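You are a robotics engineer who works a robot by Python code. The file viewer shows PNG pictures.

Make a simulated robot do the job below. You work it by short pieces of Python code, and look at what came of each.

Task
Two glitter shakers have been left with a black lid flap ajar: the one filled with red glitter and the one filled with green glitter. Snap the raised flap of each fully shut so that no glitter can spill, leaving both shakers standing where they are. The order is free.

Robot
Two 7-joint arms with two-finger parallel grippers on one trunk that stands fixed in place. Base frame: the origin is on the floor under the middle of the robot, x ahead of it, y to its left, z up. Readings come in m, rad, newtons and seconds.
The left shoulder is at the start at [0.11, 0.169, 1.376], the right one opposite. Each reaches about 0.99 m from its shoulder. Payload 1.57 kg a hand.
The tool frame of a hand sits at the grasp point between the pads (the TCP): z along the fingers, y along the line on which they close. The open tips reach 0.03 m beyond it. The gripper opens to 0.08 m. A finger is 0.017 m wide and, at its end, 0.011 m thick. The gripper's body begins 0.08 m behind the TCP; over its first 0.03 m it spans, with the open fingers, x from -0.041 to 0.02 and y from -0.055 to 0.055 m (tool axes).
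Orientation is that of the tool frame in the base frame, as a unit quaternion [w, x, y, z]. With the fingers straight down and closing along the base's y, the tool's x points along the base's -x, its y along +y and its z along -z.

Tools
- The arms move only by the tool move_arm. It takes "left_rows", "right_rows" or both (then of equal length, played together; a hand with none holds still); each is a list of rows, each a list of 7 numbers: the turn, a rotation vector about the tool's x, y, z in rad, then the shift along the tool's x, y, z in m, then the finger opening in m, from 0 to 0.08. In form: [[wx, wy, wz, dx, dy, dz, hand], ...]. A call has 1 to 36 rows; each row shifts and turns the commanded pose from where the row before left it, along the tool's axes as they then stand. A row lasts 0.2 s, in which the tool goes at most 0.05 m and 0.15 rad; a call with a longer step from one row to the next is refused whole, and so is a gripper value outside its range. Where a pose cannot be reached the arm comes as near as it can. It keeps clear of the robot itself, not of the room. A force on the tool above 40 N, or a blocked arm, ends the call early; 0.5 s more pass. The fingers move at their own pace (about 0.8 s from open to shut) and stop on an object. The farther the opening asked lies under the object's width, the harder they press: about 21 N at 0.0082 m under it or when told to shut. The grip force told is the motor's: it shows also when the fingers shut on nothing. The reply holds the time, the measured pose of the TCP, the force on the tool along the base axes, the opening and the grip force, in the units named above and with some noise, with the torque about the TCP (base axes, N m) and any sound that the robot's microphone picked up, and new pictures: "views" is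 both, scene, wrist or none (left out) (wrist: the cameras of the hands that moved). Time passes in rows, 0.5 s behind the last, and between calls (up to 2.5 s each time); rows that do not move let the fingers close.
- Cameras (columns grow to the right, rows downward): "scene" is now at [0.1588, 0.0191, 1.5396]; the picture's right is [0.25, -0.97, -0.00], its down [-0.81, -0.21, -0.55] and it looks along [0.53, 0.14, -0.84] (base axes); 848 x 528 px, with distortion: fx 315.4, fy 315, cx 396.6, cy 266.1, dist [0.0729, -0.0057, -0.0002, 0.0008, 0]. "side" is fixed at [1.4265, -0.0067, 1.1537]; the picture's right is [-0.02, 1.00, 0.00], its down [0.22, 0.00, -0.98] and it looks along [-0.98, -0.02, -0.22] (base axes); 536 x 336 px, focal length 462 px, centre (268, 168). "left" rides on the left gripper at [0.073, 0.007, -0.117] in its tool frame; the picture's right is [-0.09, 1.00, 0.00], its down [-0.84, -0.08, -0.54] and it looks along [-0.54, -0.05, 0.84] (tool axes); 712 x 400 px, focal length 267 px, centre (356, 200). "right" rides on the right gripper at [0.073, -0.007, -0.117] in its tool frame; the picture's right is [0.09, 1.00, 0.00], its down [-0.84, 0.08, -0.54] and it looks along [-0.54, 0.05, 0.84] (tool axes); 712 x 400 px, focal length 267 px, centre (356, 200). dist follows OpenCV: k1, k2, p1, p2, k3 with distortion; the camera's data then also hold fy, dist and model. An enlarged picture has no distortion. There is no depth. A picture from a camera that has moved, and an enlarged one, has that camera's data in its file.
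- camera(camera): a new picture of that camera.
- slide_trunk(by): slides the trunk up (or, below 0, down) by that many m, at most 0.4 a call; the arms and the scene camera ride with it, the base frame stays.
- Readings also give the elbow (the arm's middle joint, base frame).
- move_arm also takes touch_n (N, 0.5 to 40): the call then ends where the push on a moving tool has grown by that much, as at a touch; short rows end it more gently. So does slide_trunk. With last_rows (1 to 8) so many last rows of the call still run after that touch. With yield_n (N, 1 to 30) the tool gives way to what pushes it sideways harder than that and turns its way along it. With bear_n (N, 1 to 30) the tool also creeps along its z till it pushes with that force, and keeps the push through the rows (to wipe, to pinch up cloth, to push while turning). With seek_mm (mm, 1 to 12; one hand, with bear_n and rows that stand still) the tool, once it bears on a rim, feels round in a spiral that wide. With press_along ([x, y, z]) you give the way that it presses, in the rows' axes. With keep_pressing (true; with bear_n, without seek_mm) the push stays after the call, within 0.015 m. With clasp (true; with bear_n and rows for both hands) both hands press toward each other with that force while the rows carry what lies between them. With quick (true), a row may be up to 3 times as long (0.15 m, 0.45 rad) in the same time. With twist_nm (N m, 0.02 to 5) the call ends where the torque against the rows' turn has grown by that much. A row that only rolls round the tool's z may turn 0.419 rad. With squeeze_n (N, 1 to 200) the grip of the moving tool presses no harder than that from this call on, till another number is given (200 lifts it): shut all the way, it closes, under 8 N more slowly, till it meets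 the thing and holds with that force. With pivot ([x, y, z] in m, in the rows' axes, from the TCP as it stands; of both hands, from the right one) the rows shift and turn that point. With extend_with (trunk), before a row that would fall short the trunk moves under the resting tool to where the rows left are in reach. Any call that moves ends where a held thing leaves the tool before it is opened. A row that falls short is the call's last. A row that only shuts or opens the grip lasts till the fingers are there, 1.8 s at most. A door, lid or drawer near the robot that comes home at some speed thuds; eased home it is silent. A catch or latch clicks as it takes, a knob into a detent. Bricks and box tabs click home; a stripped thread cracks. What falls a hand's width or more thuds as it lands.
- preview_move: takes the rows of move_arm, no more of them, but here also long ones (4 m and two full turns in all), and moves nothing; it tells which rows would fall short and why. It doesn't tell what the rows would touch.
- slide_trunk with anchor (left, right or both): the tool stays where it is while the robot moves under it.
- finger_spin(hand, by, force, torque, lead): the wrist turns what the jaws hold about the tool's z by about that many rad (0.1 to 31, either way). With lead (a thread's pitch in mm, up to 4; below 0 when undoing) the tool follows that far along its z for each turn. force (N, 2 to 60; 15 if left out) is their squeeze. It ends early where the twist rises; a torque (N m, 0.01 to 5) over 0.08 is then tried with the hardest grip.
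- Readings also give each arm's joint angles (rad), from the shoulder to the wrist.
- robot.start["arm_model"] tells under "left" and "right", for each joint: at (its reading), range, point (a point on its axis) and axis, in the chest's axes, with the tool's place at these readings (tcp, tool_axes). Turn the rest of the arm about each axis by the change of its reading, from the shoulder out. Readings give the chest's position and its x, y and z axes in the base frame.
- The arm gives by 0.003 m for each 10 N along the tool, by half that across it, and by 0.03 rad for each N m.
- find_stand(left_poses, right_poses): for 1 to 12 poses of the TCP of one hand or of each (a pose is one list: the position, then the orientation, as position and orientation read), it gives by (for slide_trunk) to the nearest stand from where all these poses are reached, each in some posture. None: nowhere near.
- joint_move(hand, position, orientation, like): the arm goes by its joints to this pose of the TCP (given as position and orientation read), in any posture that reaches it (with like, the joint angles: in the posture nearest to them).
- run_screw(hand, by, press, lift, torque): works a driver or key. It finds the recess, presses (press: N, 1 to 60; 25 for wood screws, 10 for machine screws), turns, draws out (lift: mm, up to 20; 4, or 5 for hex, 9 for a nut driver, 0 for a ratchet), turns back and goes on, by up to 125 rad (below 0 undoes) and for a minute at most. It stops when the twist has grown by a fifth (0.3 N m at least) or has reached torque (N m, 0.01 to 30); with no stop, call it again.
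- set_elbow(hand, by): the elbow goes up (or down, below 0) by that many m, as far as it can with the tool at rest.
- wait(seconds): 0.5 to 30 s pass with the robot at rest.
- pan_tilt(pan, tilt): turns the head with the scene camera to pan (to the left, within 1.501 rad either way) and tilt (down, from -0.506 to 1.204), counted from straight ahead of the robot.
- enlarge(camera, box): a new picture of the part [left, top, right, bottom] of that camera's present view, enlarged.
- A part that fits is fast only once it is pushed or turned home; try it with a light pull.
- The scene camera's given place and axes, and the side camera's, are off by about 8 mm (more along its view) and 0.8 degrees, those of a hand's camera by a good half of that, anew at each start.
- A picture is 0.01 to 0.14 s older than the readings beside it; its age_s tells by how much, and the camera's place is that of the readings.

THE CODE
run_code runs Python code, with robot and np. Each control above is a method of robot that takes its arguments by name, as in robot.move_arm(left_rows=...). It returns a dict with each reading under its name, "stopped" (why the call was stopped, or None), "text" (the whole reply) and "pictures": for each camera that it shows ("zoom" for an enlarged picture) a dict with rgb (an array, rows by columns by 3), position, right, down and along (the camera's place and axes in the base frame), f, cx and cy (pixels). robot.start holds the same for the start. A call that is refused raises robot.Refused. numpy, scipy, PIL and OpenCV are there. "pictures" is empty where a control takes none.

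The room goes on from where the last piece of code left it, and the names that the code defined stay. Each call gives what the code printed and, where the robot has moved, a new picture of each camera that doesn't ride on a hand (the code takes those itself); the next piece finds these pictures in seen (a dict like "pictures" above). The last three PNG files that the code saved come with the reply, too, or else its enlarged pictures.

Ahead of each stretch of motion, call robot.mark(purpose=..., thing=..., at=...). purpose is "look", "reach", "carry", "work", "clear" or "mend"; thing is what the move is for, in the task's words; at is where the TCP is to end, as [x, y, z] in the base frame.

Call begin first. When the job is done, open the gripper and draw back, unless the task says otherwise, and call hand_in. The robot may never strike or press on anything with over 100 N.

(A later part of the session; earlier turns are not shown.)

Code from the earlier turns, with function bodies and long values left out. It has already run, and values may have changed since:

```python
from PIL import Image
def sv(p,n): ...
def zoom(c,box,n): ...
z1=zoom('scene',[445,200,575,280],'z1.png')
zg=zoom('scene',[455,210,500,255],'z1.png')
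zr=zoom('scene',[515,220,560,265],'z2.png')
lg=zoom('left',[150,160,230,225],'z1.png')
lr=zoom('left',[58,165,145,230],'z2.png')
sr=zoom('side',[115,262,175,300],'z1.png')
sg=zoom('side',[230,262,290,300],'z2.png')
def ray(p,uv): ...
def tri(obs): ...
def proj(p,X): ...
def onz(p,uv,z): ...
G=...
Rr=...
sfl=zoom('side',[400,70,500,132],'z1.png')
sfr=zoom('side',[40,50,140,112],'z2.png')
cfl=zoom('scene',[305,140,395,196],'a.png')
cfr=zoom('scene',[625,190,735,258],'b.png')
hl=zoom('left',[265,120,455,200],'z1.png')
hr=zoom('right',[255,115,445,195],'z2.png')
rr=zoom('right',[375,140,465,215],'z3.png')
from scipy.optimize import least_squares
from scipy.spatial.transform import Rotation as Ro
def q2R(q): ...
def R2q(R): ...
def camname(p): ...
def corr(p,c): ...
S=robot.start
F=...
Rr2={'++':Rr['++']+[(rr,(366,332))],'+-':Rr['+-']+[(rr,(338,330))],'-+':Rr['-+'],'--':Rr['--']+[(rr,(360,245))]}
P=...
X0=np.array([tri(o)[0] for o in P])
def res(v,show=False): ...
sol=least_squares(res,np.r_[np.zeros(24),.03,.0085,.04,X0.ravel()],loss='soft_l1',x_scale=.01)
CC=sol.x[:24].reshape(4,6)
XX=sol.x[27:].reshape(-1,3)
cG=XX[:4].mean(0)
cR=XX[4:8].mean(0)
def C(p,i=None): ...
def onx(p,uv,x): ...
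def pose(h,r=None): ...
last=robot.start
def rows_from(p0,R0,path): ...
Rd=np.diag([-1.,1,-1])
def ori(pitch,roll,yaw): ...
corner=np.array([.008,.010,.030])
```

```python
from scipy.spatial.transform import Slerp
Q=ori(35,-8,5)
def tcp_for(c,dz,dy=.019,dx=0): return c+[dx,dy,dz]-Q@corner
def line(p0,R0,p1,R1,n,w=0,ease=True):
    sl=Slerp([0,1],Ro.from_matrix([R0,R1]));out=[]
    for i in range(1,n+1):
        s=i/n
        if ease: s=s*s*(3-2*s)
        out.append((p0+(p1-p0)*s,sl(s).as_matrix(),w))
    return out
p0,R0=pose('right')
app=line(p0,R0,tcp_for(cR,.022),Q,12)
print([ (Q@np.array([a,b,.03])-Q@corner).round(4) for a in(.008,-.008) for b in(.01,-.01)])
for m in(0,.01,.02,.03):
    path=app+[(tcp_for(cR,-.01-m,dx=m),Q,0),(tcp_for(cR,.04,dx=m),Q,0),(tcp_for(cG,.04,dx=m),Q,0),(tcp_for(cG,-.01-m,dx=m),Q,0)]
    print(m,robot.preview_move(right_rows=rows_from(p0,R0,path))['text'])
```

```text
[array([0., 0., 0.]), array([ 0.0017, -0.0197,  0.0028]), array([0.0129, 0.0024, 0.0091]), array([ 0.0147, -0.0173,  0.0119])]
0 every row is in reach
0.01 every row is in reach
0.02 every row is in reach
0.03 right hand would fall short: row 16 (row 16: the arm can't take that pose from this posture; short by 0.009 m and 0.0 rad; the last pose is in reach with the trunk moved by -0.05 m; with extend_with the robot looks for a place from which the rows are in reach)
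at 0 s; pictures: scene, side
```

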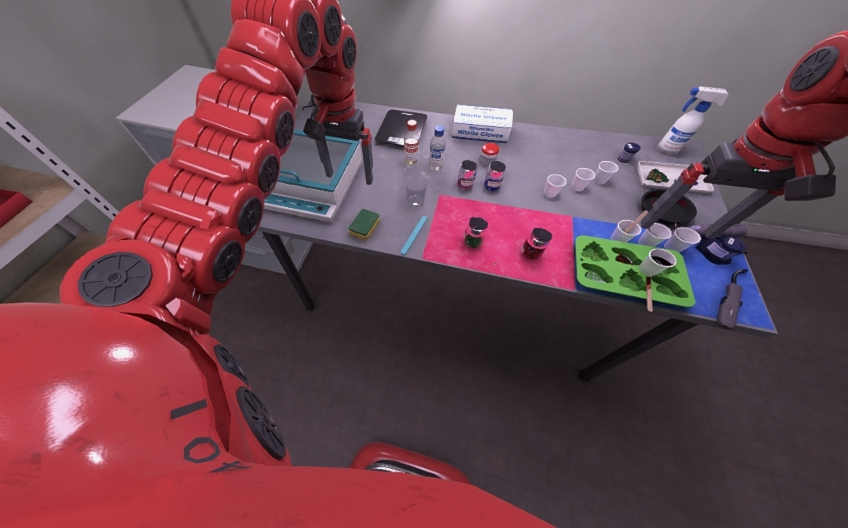

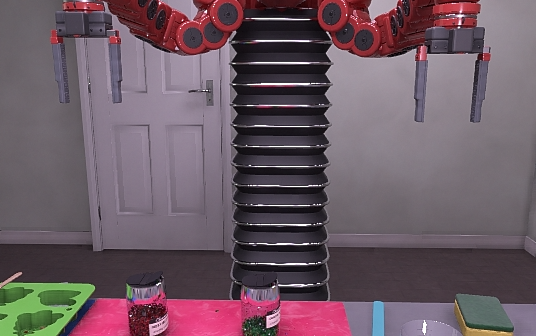

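```python
robot.mark(purpose='reach',thing='raised flap of the red glitter shaker',at=[float(a) for a in app[-1][0]])
last=robot.move_arm(right_rows=rows_from(p0,R0,app),views='wrist');print(last['text'])
cmd=app[-1][0].copy()
w=last['pictures']['right'];sv(w,'w.png')
u=proj(w,cR);print(u)
wz=zoom('right',[int(u[0]-80),int(u[1]-60),int(u[0]+110),int(u[1]+60)],'z1.png')
s1=zoom('side',[105,240,195,300],'z2.png')
```

```text
clock: 4.0
left_position: [0.657, 0.2741, 1.0963]
left_orientation: [-0.001, 0.0, 1.0, -0.001]
left_ft_force: [0.4, -0.2, -0.6]
left_moment: [0.01, 0.0, 0.0]
left_gripper_width: 0.0801
left_gripper_force: 0.0
left_joint angles: [0.953, 0.613, -0.483, 0.089, 0.251, -0.688, 0.119]
left_elbow: [0.463, 0.2965, 1.3146]
right_position: [0.7877, -0.1902, 0.8997]
right_orientation: [0.301, -0.062, 0.95, -0.051]
right_ft_force: [0.2, 0.5, 0.4]
right_moment: [-0.04, 0.01, 0.03]
right_gripper_width: 0.0003
right_gripper_force: 16.7
right_joint angles: [0.632, 0.29, -0.466, 0.201, -0.628, -0.412, -0.14]
right_elbow: [0.4468, -0.1701, 1.0845]
right joints allow a turn about the tool's z of: [3.142, -3.316]
trunk travel left (down, up): [-0.689, 0.201]
chest position: [0.0041, 0.0004, 1.2896]
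chest axes: [[1.0, 0.0, -0.0033], [0.0, 1.0, -0.0004], [0.0033, 0.0004, 1.0]]
head pan, tilt: [0.257, 0.986]
[348.7397 120.7527]
z1.png (400, 712, 3) {'position': array([ 0.6609, -0.198 ,  0.956 ]), 'right': array([-0.1611,  0.9694, -0.1852]), 'down': array([0.3602, 0.2325, 0.9035]), 'along': array([ 0.9188,  0.0787, -0.3866]), 'f': 890.8, 'cx': 332.7, 'cy': 466.7, 'age_s': 0.037}
z2.png (336, 536, 3) {'position': array([ 1.4265, -0.0067,  1.1537]), 'right': array([-0.0194,  0.9998,  0.    ]), 'down': array([ 0.2199,  0.0043, -0.9755]), 'along': array([-0.9753, -0.019 , -0.2199]), 'f': 2584.8, 'cx': 928.8, 'cy': -403.2, 'age_s': 0.111}
at 4 s; pictures: scene, side, w.png, z1.png, z2.png
```

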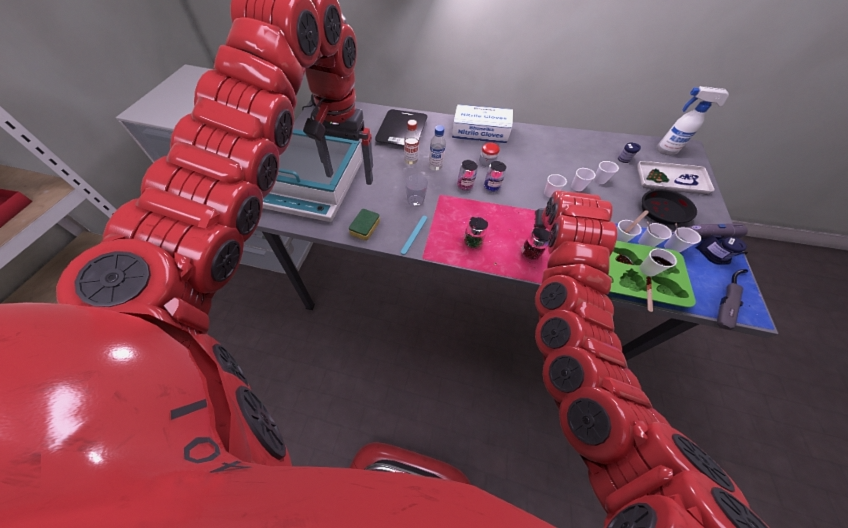

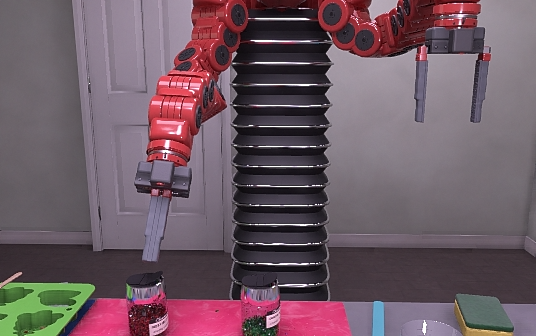

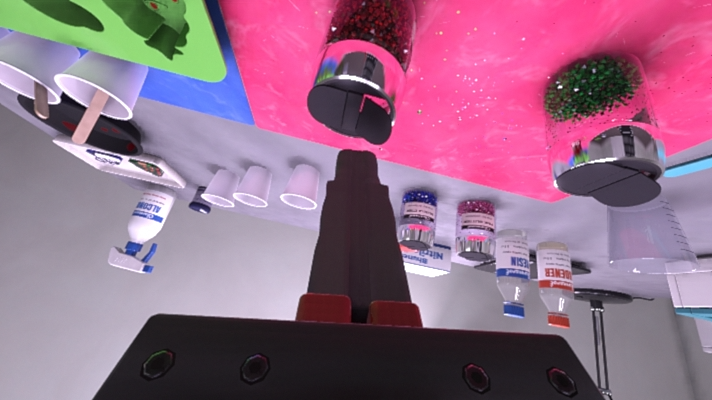

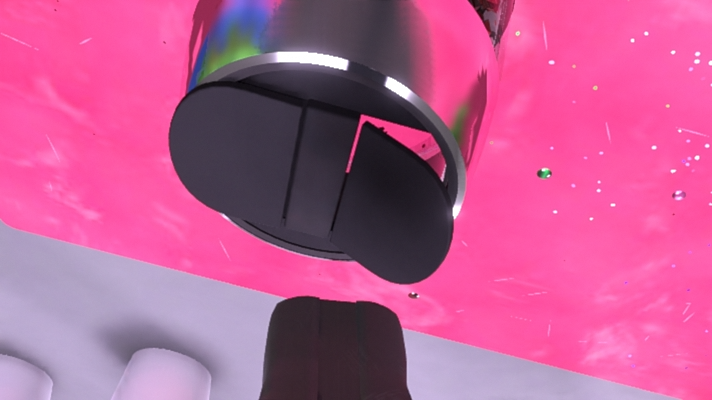

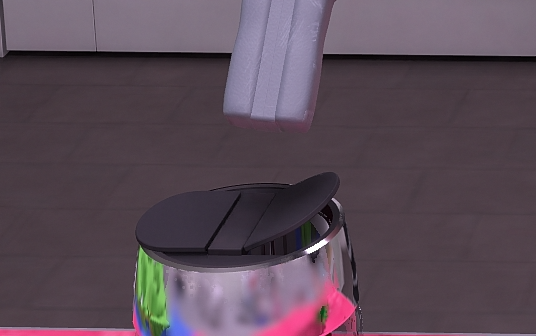

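```python
W=C(wz,3)
for X,uv in zip(XX[4:8],[(331,238),(285,228),(358,115),(307,104)]): print(proj(W,X),uv,onz(W,uv,X[2])-X)
p,R=pose('right')
print(p-cmd,Ro.from_matrix(R@Q.T).as_rotvec())
for b in(.01,0,-.01):
    X=p+R@np.array([.008,b,.03]);print(X-cR,proj(W,X),proj(C(s1),X))
print(tri([(W,(338,301)),(C(s1),(263,131))])[0]-cR, tri([(W,(385,306)),(C(s1),(300,131))])[0]-cR)
```

```text
[321.9215 234.3385] (331, 238) [0.0004 0.0019 0.    ]
[276.9027 221.3915] (285, 228) [0.0014 0.0018 0.    ]
[350.8881 113.614 ] (358, 115) [-0.0001  0.0011  0.    ]
[296.1617  98.813 ] (307, 104) [0.0004 0.0018 0.    ]
[-0.0012 -0.0017  0.0013] [0.0046 0.0035 0.0004]
[-0.0013  0.0175  0.0233] [385.2741 303.2993] [304.9179 137.5396]
[-0.0004  0.0076  0.0246] [326.0449 298.0269] [266.4696 133.701 ]
[ 0.0004 -0.0023  0.026 ] [266.3925 292.7167] [227.9181 129.852 ]
[-0.0005  0.0082  0.0252] [-0.0023  0.0167  0.0247]
at 4 s; pictures: none, as the robot has not moved
```

```python
def press_path(start,lat,steps):
    out=[];z=0
    for i,s in enumerate(steps):
        z+=s;out.append((start+np.array([*(np.array(lat)*min(1,(i+1)/3)),-z]),Q,0))
    return out
steps=[.005,.005,.005,.003,.002,.002,.0015,.0015,.001,.001,.001,.001]
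pp=press_path(cmd,[.001,.002],steps)
robot.mark(purpose='work',thing='raised flap of the red glitter shaker',at=[float(a) for a in pp[-1][0]])
last=robot.move_arm(right_rows=rows_from(cmd,Q,pp),touch_n=15,views='none')
def show(r): print('\n'.join(l for l in r['text'].split('\n') if not l.startswith(('left_','chest','head','trunk'))),r['stopped'])
show(last);print(pose('right')[0]+pose('right')[1]@corner-cR)
wz=zoom('right',[255,85,455,200],'z1.png')
s1=zoom('side',[115,258,180,300],'z2.png')
```

```text
clock: 6.5
right_position: [0.7881, -0.1858, 0.8767]
right_orientation: [0.305, -0.061, 0.949, -0.052]
right_ft_force: [1.2, -0.9, 9.3]
right_moment: [0.0, -0.13, -0.01]
right_gripper_width: 0.0003
right_gripper_force: 16.7
right_joint angles: [0.618, 0.286, -0.442, 0.183, -0.616, -0.38, -0.11]
right_elbow: [0.4453, -0.1711, 1.0706]
right joints allow a turn about the tool's z of: [3.142, -3.84]
heard: click None
[-0.0006  0.0218  0.0004]
z1.png (400, 712, 3) {'position': array([ 0.662 , -0.1964,  0.931 ]), 'right': array([-0.1588,  0.9691, -0.1887]), 'down': array([0.3503, 0.234 , 0.9069]), 'along': array([ 0.9231,  0.078 , -0.3767]), 'f': 929.5, 'cx': 359.5, 'cy': 400.0, 'age_s': 0.041}
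z2.png (336, 536, 3) {'position': array([ 1.4265, -0.0067,  1.1537]), 'right': array([-0.0194,  0.9998,  0.    ]), 'down': array([ 0.2199,  0.0043, -0.9755]), 'along': array([-0.9753, -0.019 , -0.2199]), 'f': 3692.6, 'cx': 1232.0, 'cy': -720.0, 'age_s': 0.049}
at 7 s; pictures: scene, side, z1.png, z2.png
```

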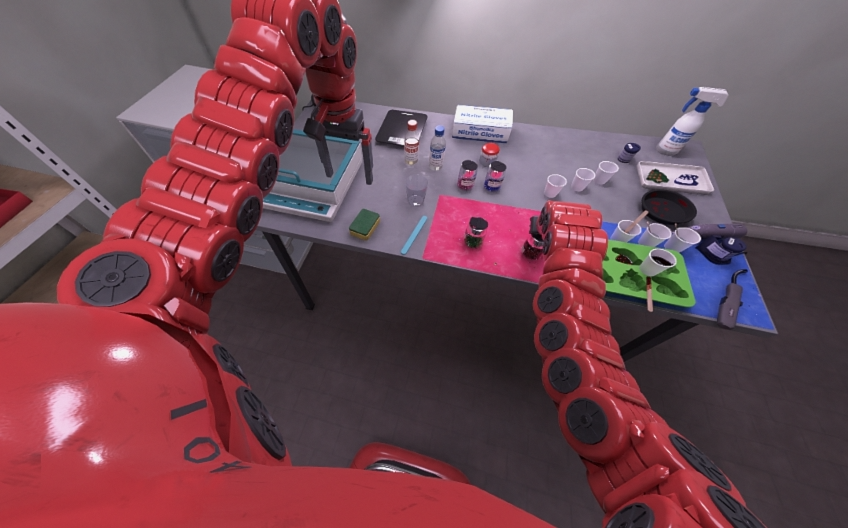

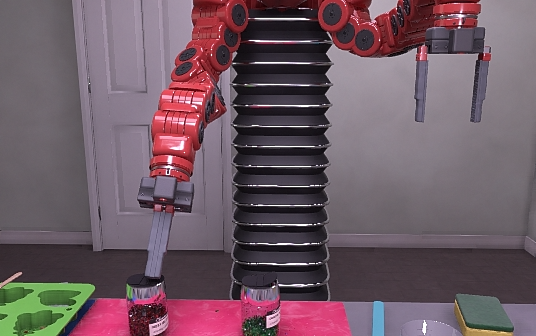

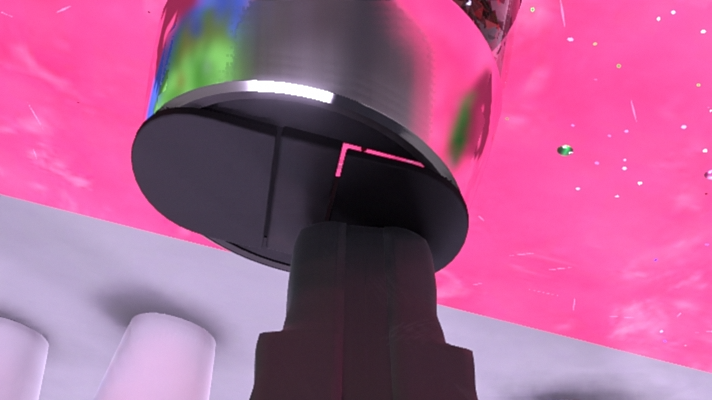

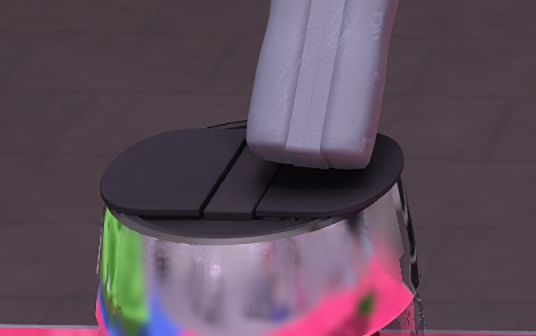

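```python
import cv2
def overlay(p,c,name,cam=None,dy=0):
    P_=C(p,cam);im=cv2.resize(np.ascontiguousarray(p['rgb']),None,fx=2,fy=2,interpolation=cv2.INTER_CUBIC)
    im=(255*(im/255.)**.6).astype('uint8')
    for q in outl:
        for s in(1,-1):
            u=proj(P_,c+[q[0],s*q[1]+dy,0])*2;cv2.circle(im,(int(u[0]),int(u[1])),2,(255,255,0),-1)
    Image.fromarray(im).save(name)
outl=[onz(C(zg),uv,cG[2])-cG for uv in[(459,114),(485,117),(510,121),(530,133),(542,150),(545,170),(540,192),(528,210),(505,220),(475,218),(446,214)]]
print(np.array(outl))
overlay(s1,cR,'z1.png')
wz2=zoom('right',[300,100,395,155],'z2.png')
```

```text
[[ 0.0164 -0.0048  0.    ]
 [ 0.017  -0.0111  0.    ]
 [ 0.0172 -0.0171  0.    ]
 [ 0.0144 -0.0223  0.    ]
 [ 0.0096 -0.0257 -0.    ]
 [ 0.0034 -0.0271  0.    ]
 [-0.004  -0.0267  0.    ]
 [-0.0104 -0.0245 -0.    ]
 [-0.0149 -0.0195  0.    ]
 [-0.016  -0.0124  0.    ]
 [-0.0165 -0.0055  0.    ]]
z2.png (400, 712, 3) {'position': array([ 0.662 , -0.1964,  0.931 ]), 'right': array([-0.1588,  0.9691, -0.1887]), 'down': array([0.3503, 0.234 , 0.9069]), 'along': array([ 0.9231,  0.078 , -0.3767]), 'f': 1943.6, 'cx': 417.8, 'cy': 727.3, 'age_s': 0.041}
at 7 s; pictures: z1.png, z2.png
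```

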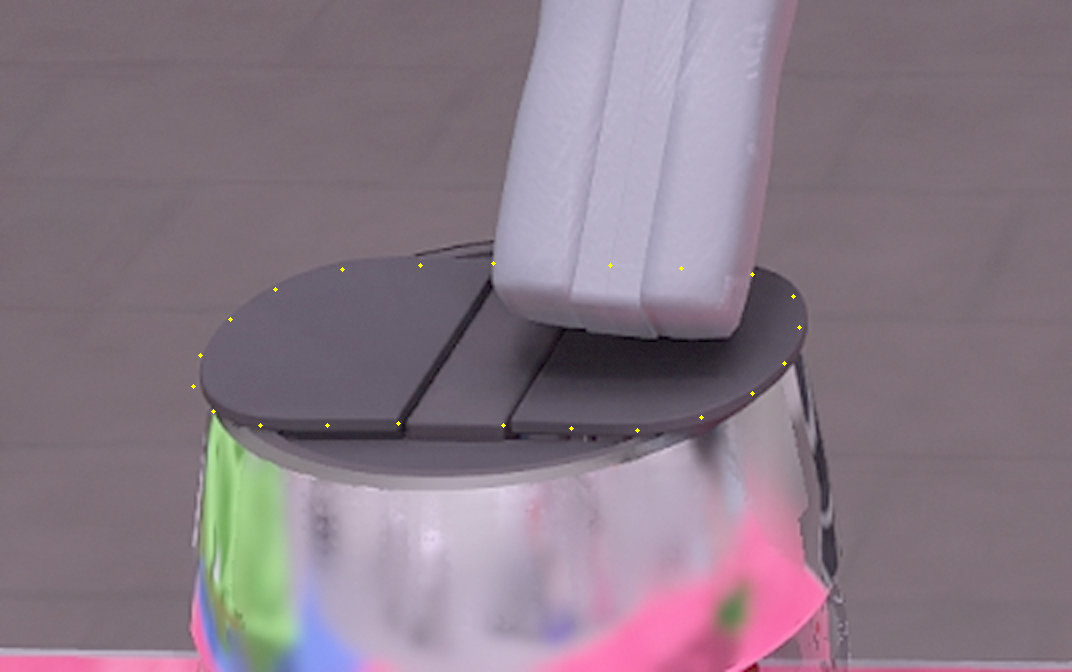

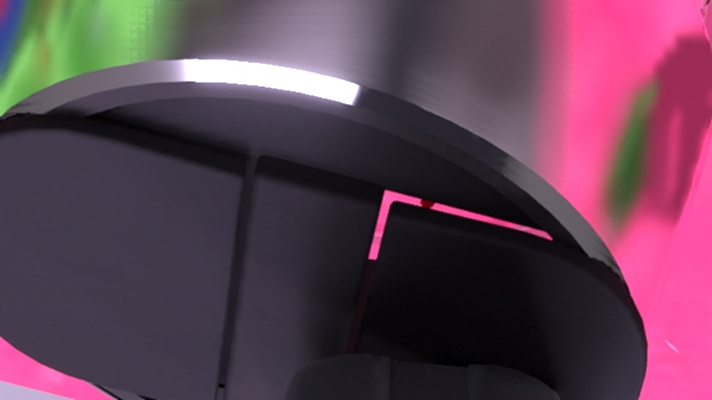

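```python
cmd=pp[-1][0].copy()
tg=tcp_for(cG,.022,dy=.0195,dx=.001)
B=[cmd,cmd+[0,0,.06],tg+[0,0,.03],tg]
path=[]
n=10
for i in range(1,n+1):
    s=i/n
    path.append(((1-s)**3*B[0]+3*s*(1-s)**2*B[1]+3*s*s*(1-s)*B[2]+s**3*B[3],Q,0))
path=[(cmd+[0,0,.008],Q,0)]+path
rows=rows_from(cmd,Q,path);pv=robot.preview_move(right_rows=rows)['text'];print(pv)
assert 'every row' in pv
robot.mark(purpose='reach',thing='raised flap of the green glitter shaker',at=[float(a) for a in tg])
last=robot.move_arm(right_rows=rows,views='none');show(last);cmd=tg.copy()
print(pose('right')[0]+pose('right')[1]@corner-cG)
wz=zoom('right',[265,60,455,180],'z1.png')
s2=zoom('side',[220,240,310,300],'z2.png')
s1=zoom('side',[115,258,180,300],'z3.png');overlay(s1,cR,'z3.png')
```

```text
every row is in reach
clock: 9.3
right_position: [0.7892, -0.0164, 0.9012]
right_orientation: [0.302, -0.062, 0.95, -0.052]
right_ft_force: [-1.2, -0.5, -0.3]
right_moment: [0.03, -0.03, 0.01]
right_gripper_width: 0.0003
right_gripper_force: 16.5
right_joint angles: [0.258, 0.356, -0.4, 0.133, -0.679, -0.396, 0.33]
right_elbow: [0.4586, -0.0704, 1.1022]
right joints allow a turn about the tool's z of: [2.793, -3.84] None
[0.0003 0.021  0.0247]
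z1.png (400, 712, 3) {'position': array([ 0.6628, -0.0259,  0.9561]), 'right': array([-0.1602,  0.9691, -0.1876]), 'down': array([0.3574, 0.234 , 0.9042]), 'along': array([ 0.9201,  0.0778, -0.3838]), 'f': 890.8, 'cx': 342.7, 'cy': 466.7, 'age_s': 0.045}
z2.png (336, 536, 3) {'position': array([ 1.4265, -0.0067,  1.1537]), 'right': array([-0.0194,  0.9998,  0.    ]), 'down': array([ 0.2199,  0.0043, -0.9755]), 'along': array([-0.9753, -0.019 , -0.2199]), 'f': 2584.8, 'cx': 284.8, 'cy': -403.2, 'age_s': 0.053}
z3.png (336, 536, 3) {'position': array([ 1.4265, -0.0067,  1.1537]), 'right': array([-0.0194,  0.9998,  0.    ]), 'down': array([ 0.2199,  0.0043, -0.9755]), 'along': array([-0.9753, -0.019 , -0.2199]), 'f': 3692.6, 'cx': 1232.0, 'cy': -720.0, 'age_s': 0.053}
at 9 s; pictures: scene, side, z1.png, z2.png, z3.png
```

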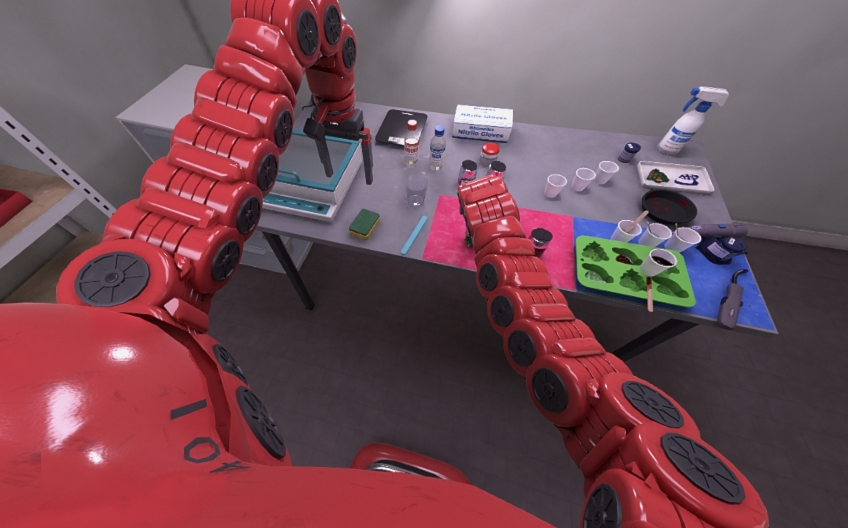

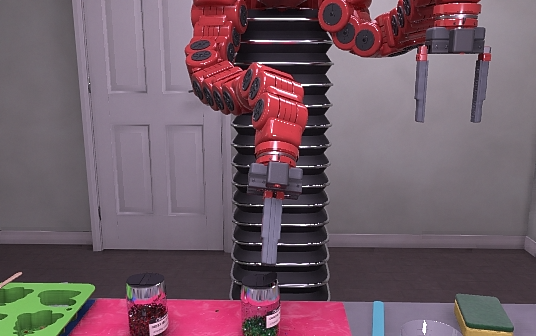

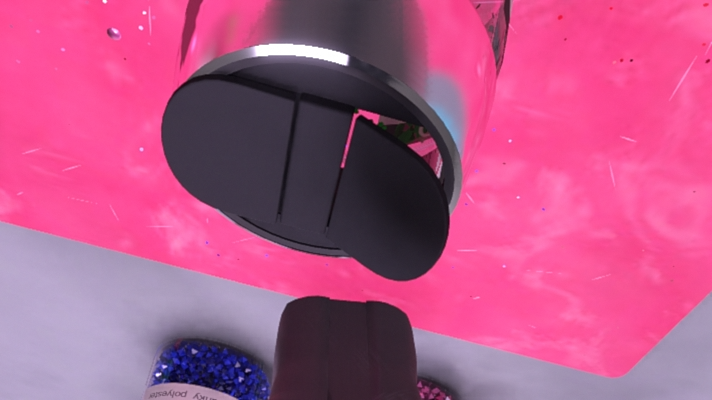

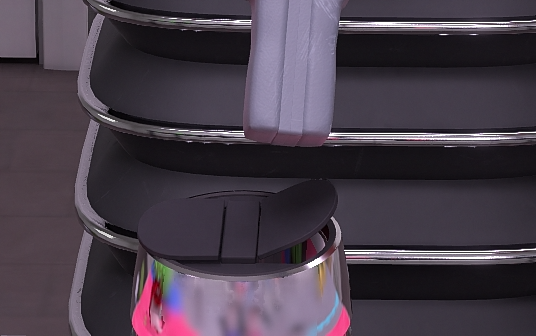

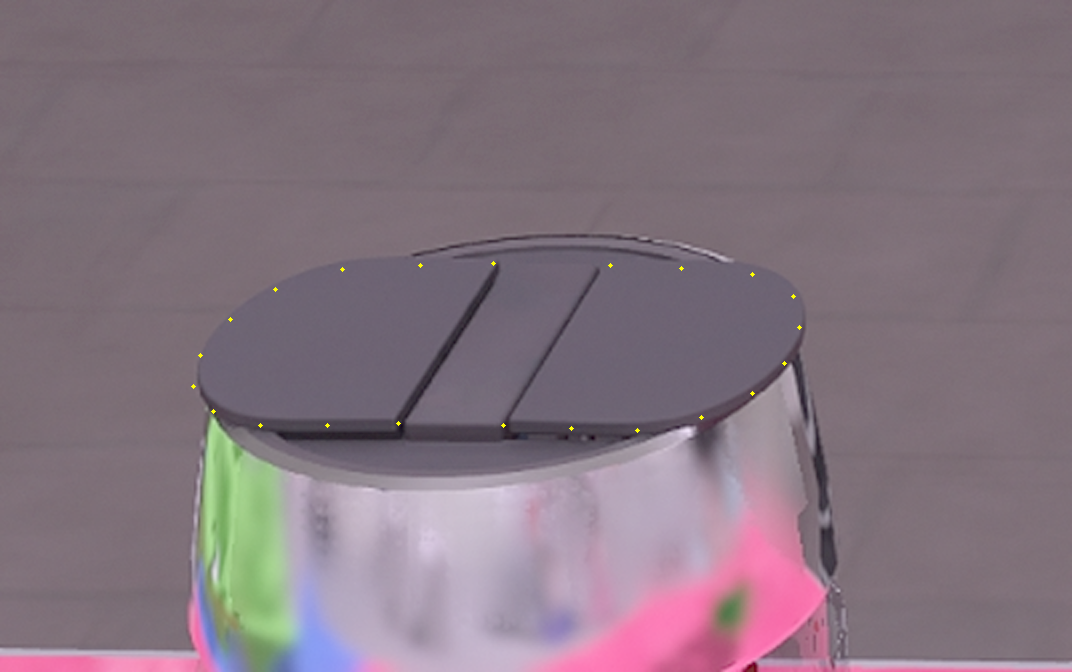

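```python
steps=[.0055,.005,.005,.003,.002,.002,.0015,.0015,.001,.001,.001,.001]
pp=press_path(cmd,[0,-.0005],steps)
robot.mark(purpose='work',thing='raised flap of the green glitter shaker',at=[float(a) for a in pp[-1][0]])
last=robot.move_arm(right_rows=rows_from(cmd,Q,pp),touch_n=15,views='none')
show(last);print(pose('right')[0]+pose('right')[1]@corner-cG)
wz=zoom('right',[255,85,455,200],'z1.png')
s2=zoom('side',[228,258,293,300],'z2.png');overlay(s2,cG,'z2.png')
```

```text
clock: 11.9
right_position: [0.7896, -0.0166, 0.8765]
right_orientation: [0.306, -0.062, 0.949, -0.05]
right_ft_force: [-0.7, 0.6, 11.3]
right_moment: [0.04, -0.09, -0.01]
right_gripper_width: 0.0003
right_gripper_force: 16.8
right_joint angles: [0.232, 0.351, -0.374, 0.12, -0.677, -0.368, 0.354]
right_elbow: [0.459, -0.0726, 1.0906]
right joints allow a turn about the tool's z of: [2.793, -3.84]
heard: click None
[0.001  0.021  0.0001]
z1.png (400, 712, 3) {'position': array([ 0.6618, -0.0265,  0.9306]), 'right': array([-0.1587,  0.9695, -0.1868]), 'down': array([0.3483, 0.232 , 0.9082]), 'along': array([ 0.9238,  0.0791, -0.3745]), 'f': 929.5, 'cx': 359.5, 'cy': 400.0, 'age_s': 0.036}
z2.png (336, 536, 3) {'position': array([ 1.4265, -0.0067,  1.1537]), 'right': array([-0.0194,  0.9998,  0.    ]), 'down': array([ 0.2199,  0.0043, -0.9755]), 'along': array([-0.9753, -0.019 , -0.2199]), 'f': 3692.6, 'cx': 328.0, 'cy': -720.0, 'age_s': 0.111}
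at 12 s; pictures: scene, side, z1.png, z2.png
```

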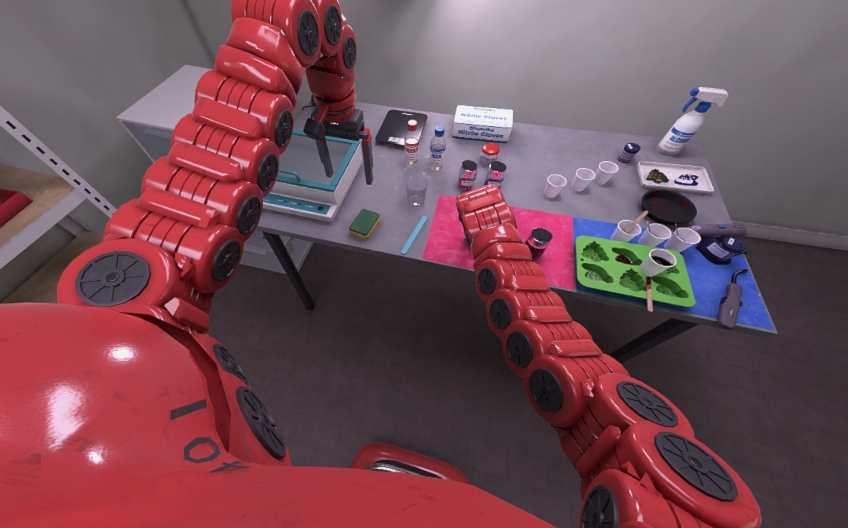

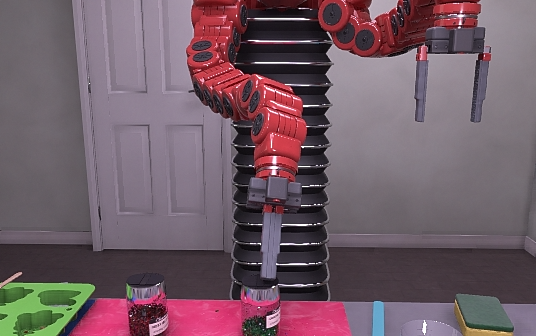

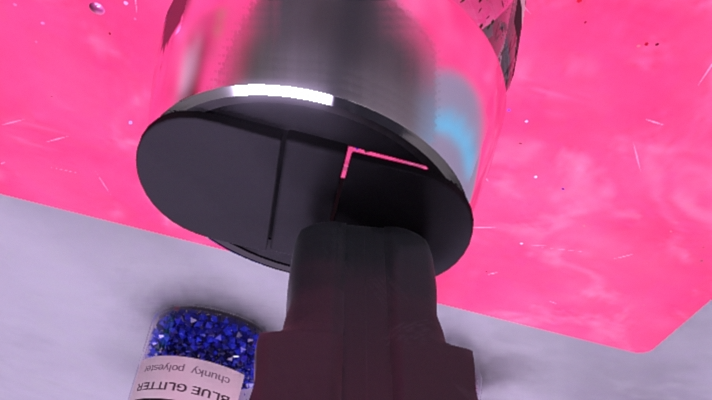

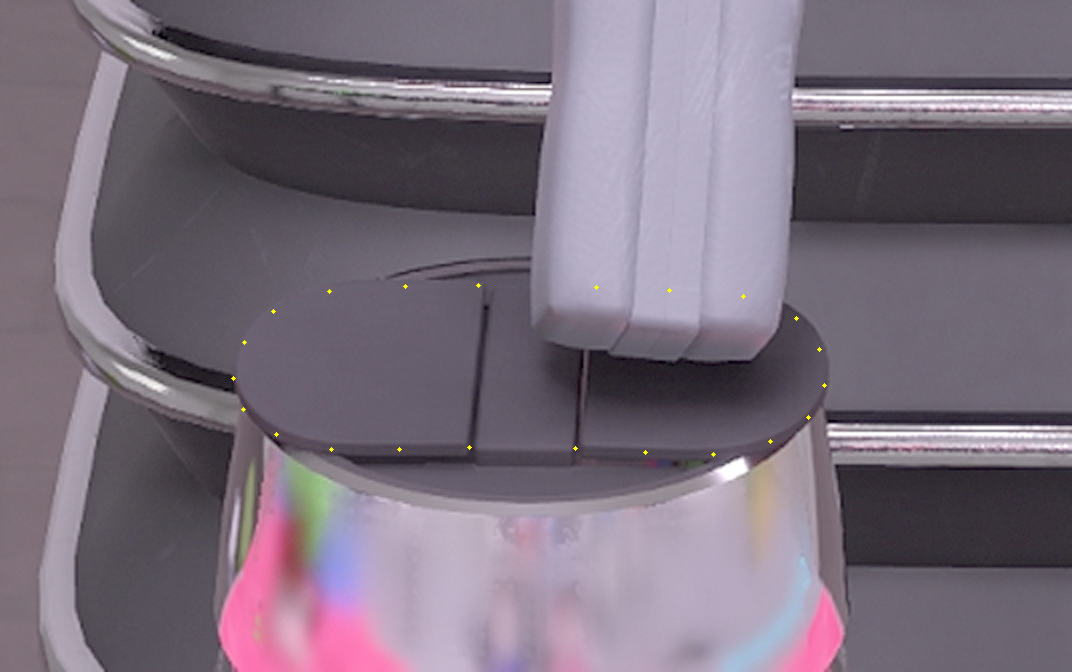

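```python
cmd=pp[-1][0].copy()
tg=np.array([.72,-.13,1.02]);Q2=ori(22,0,5)
sl=Slerp([0,1],Ro.from_matrix([Q,Q2]))
a=cmd+[0,0,.008];B=[a,a+[0,0,.06],tg+[.015,.025,-.02],tg];path=[(a,Q,0)];n=9
for i in range(1,n+1):
    s=i/n
    path.append(((1-s)**3*B[0]+3*s*(1-s)**2*B[1]+3*s*s*(1-s)*B[2]+s**3*B[3],sl(s*s*(3-2*s)).as_matrix(),0 if i<3 else .08))
rows=rows_from(cmd,Q,path);pv=robot.preview_move(right_rows=rows)['text'];print(pv)
assert 'every row' in pv
robot.mark(purpose='clear',thing='green glitter shaker',at=[float(a) for a in tg])
last=robot.move_arm(right_rows=rows,views='none');show(last)
s1=zoom('side',[115,258,180,300],'z1.png');overlay(s1,cR,'z1.png')
s2=zoom('side',[228,258,293,300],'z2.png');overlay(s2,cG,'z2.png')
l3=zoom('left',[55,145,235,245],'z3.png')
```

```text
every row is in reach
clock: 14.4
right_position: [0.7175, -0.1304, 1.0229]
right_orientation: [0.19, -0.045, 0.981, 0.006]
right_ft_force: [-0.7, 0.1, 0.2]
right_moment: [-0.02, 0.02, 0.01]
right_gripper_width: 0.0799
right_gripper_force: 0.0
right_joint angles: [0.487, 0.335, -0.522, 0.312, -0.656, -0.661, -0.136]
right_elbow: [0.4491, -0.1278, 1.164]
right joints allow a turn about the tool's z of: [3.142, -2.967] None
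z1.png (336, 536, 3) {'position': array([ 1.4265, -0.0067,  1.1537]), 'right': array([-0.0194,  0.9998,  0.    ]), 'down': array([ 0.2199,  0.0043, -0.9755]), 'along': array([-0.9753, -0.019 , -0.2199]), 'f': 3692.6, 'cx': 1232.0, 'cy': -720.0, 'age_s': 0.062}
z2.png (336, 536, 3) {'position': array([ 1.4265, -0.0067,  1.1537]), 'right': array([-0.0194,  0.9998,  0.    ]), 'down': array([ 0.2199,  0.0043, -0.9755]), 'along': array([-0.9753, -0.019 , -0.2199]), 'f': 3692.6, 'cx': 328.0, 'cy': -720.0, 'age_s': 0.062}
z3.png (400, 712, 3) {'position': array([0.5853, 0.2801, 1.2138]), 'right': array([ 0.0939,  0.9956, -0.0012]), 'down': array([ 0.8377, -0.0784,  0.5405]), 'along': array([ 0.538 , -0.0517, -0.8414]), 'f': 1057.1, 'cx': 1190.6, 'cy': 219.8, 'age_s': 0.046}
at 14 s; pictures: scene, side, z1.png, z2.png, z3.png
```

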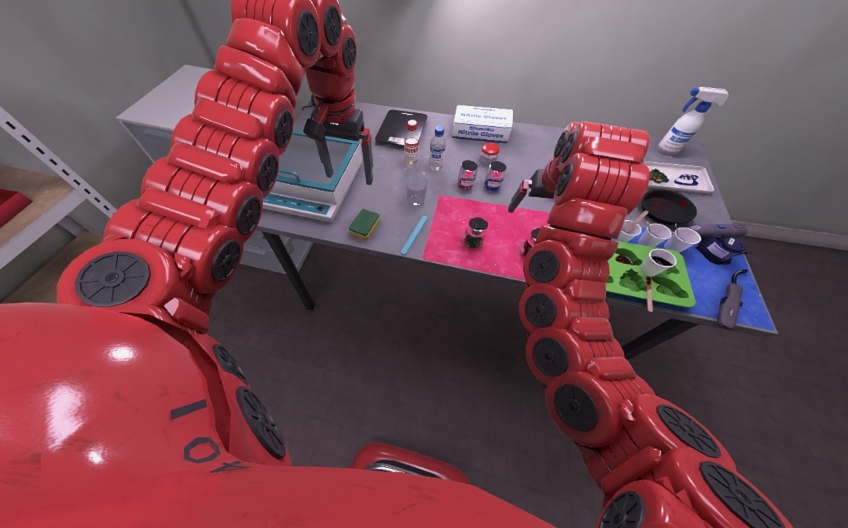

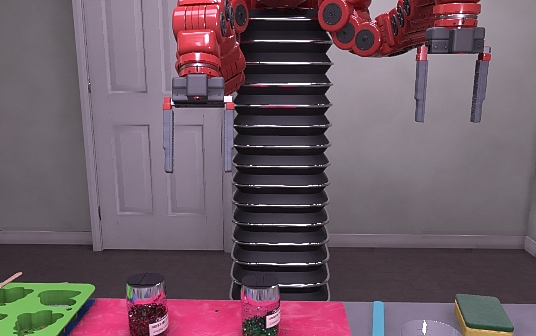

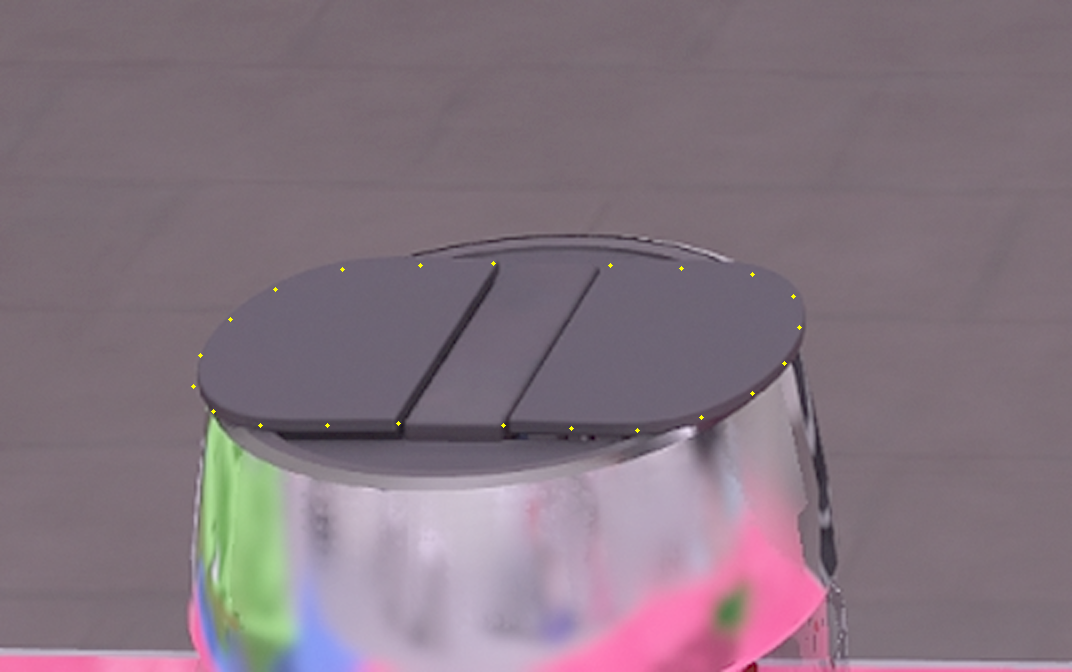

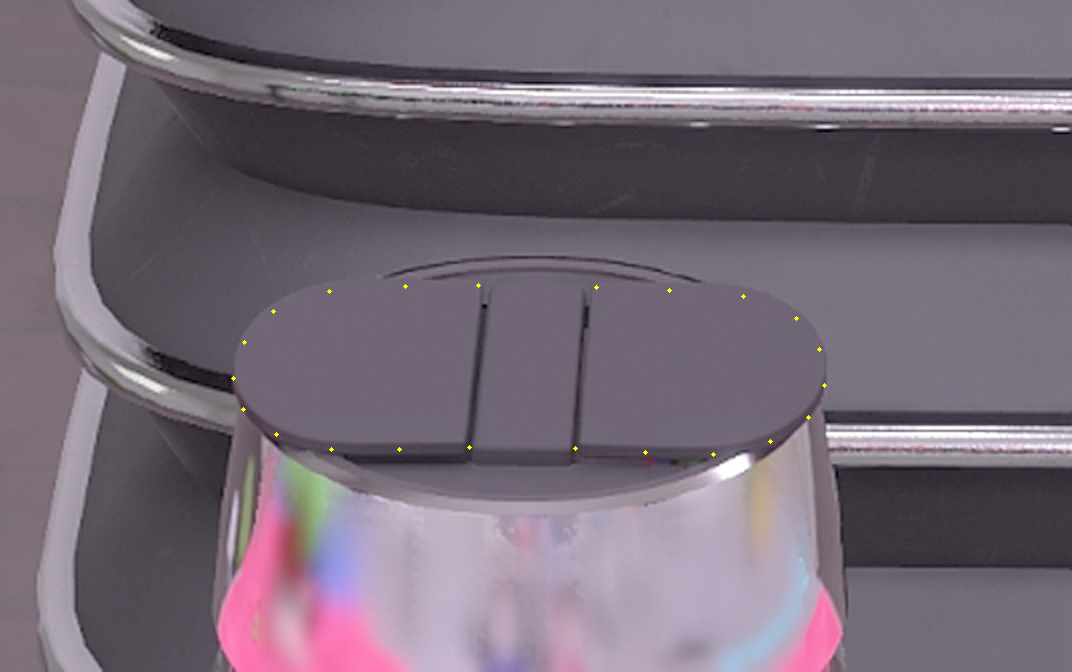

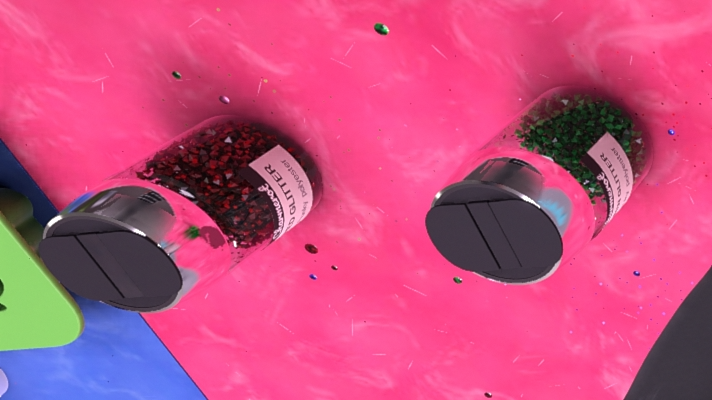

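Request:
hand_in()

```text
Handed in.
```

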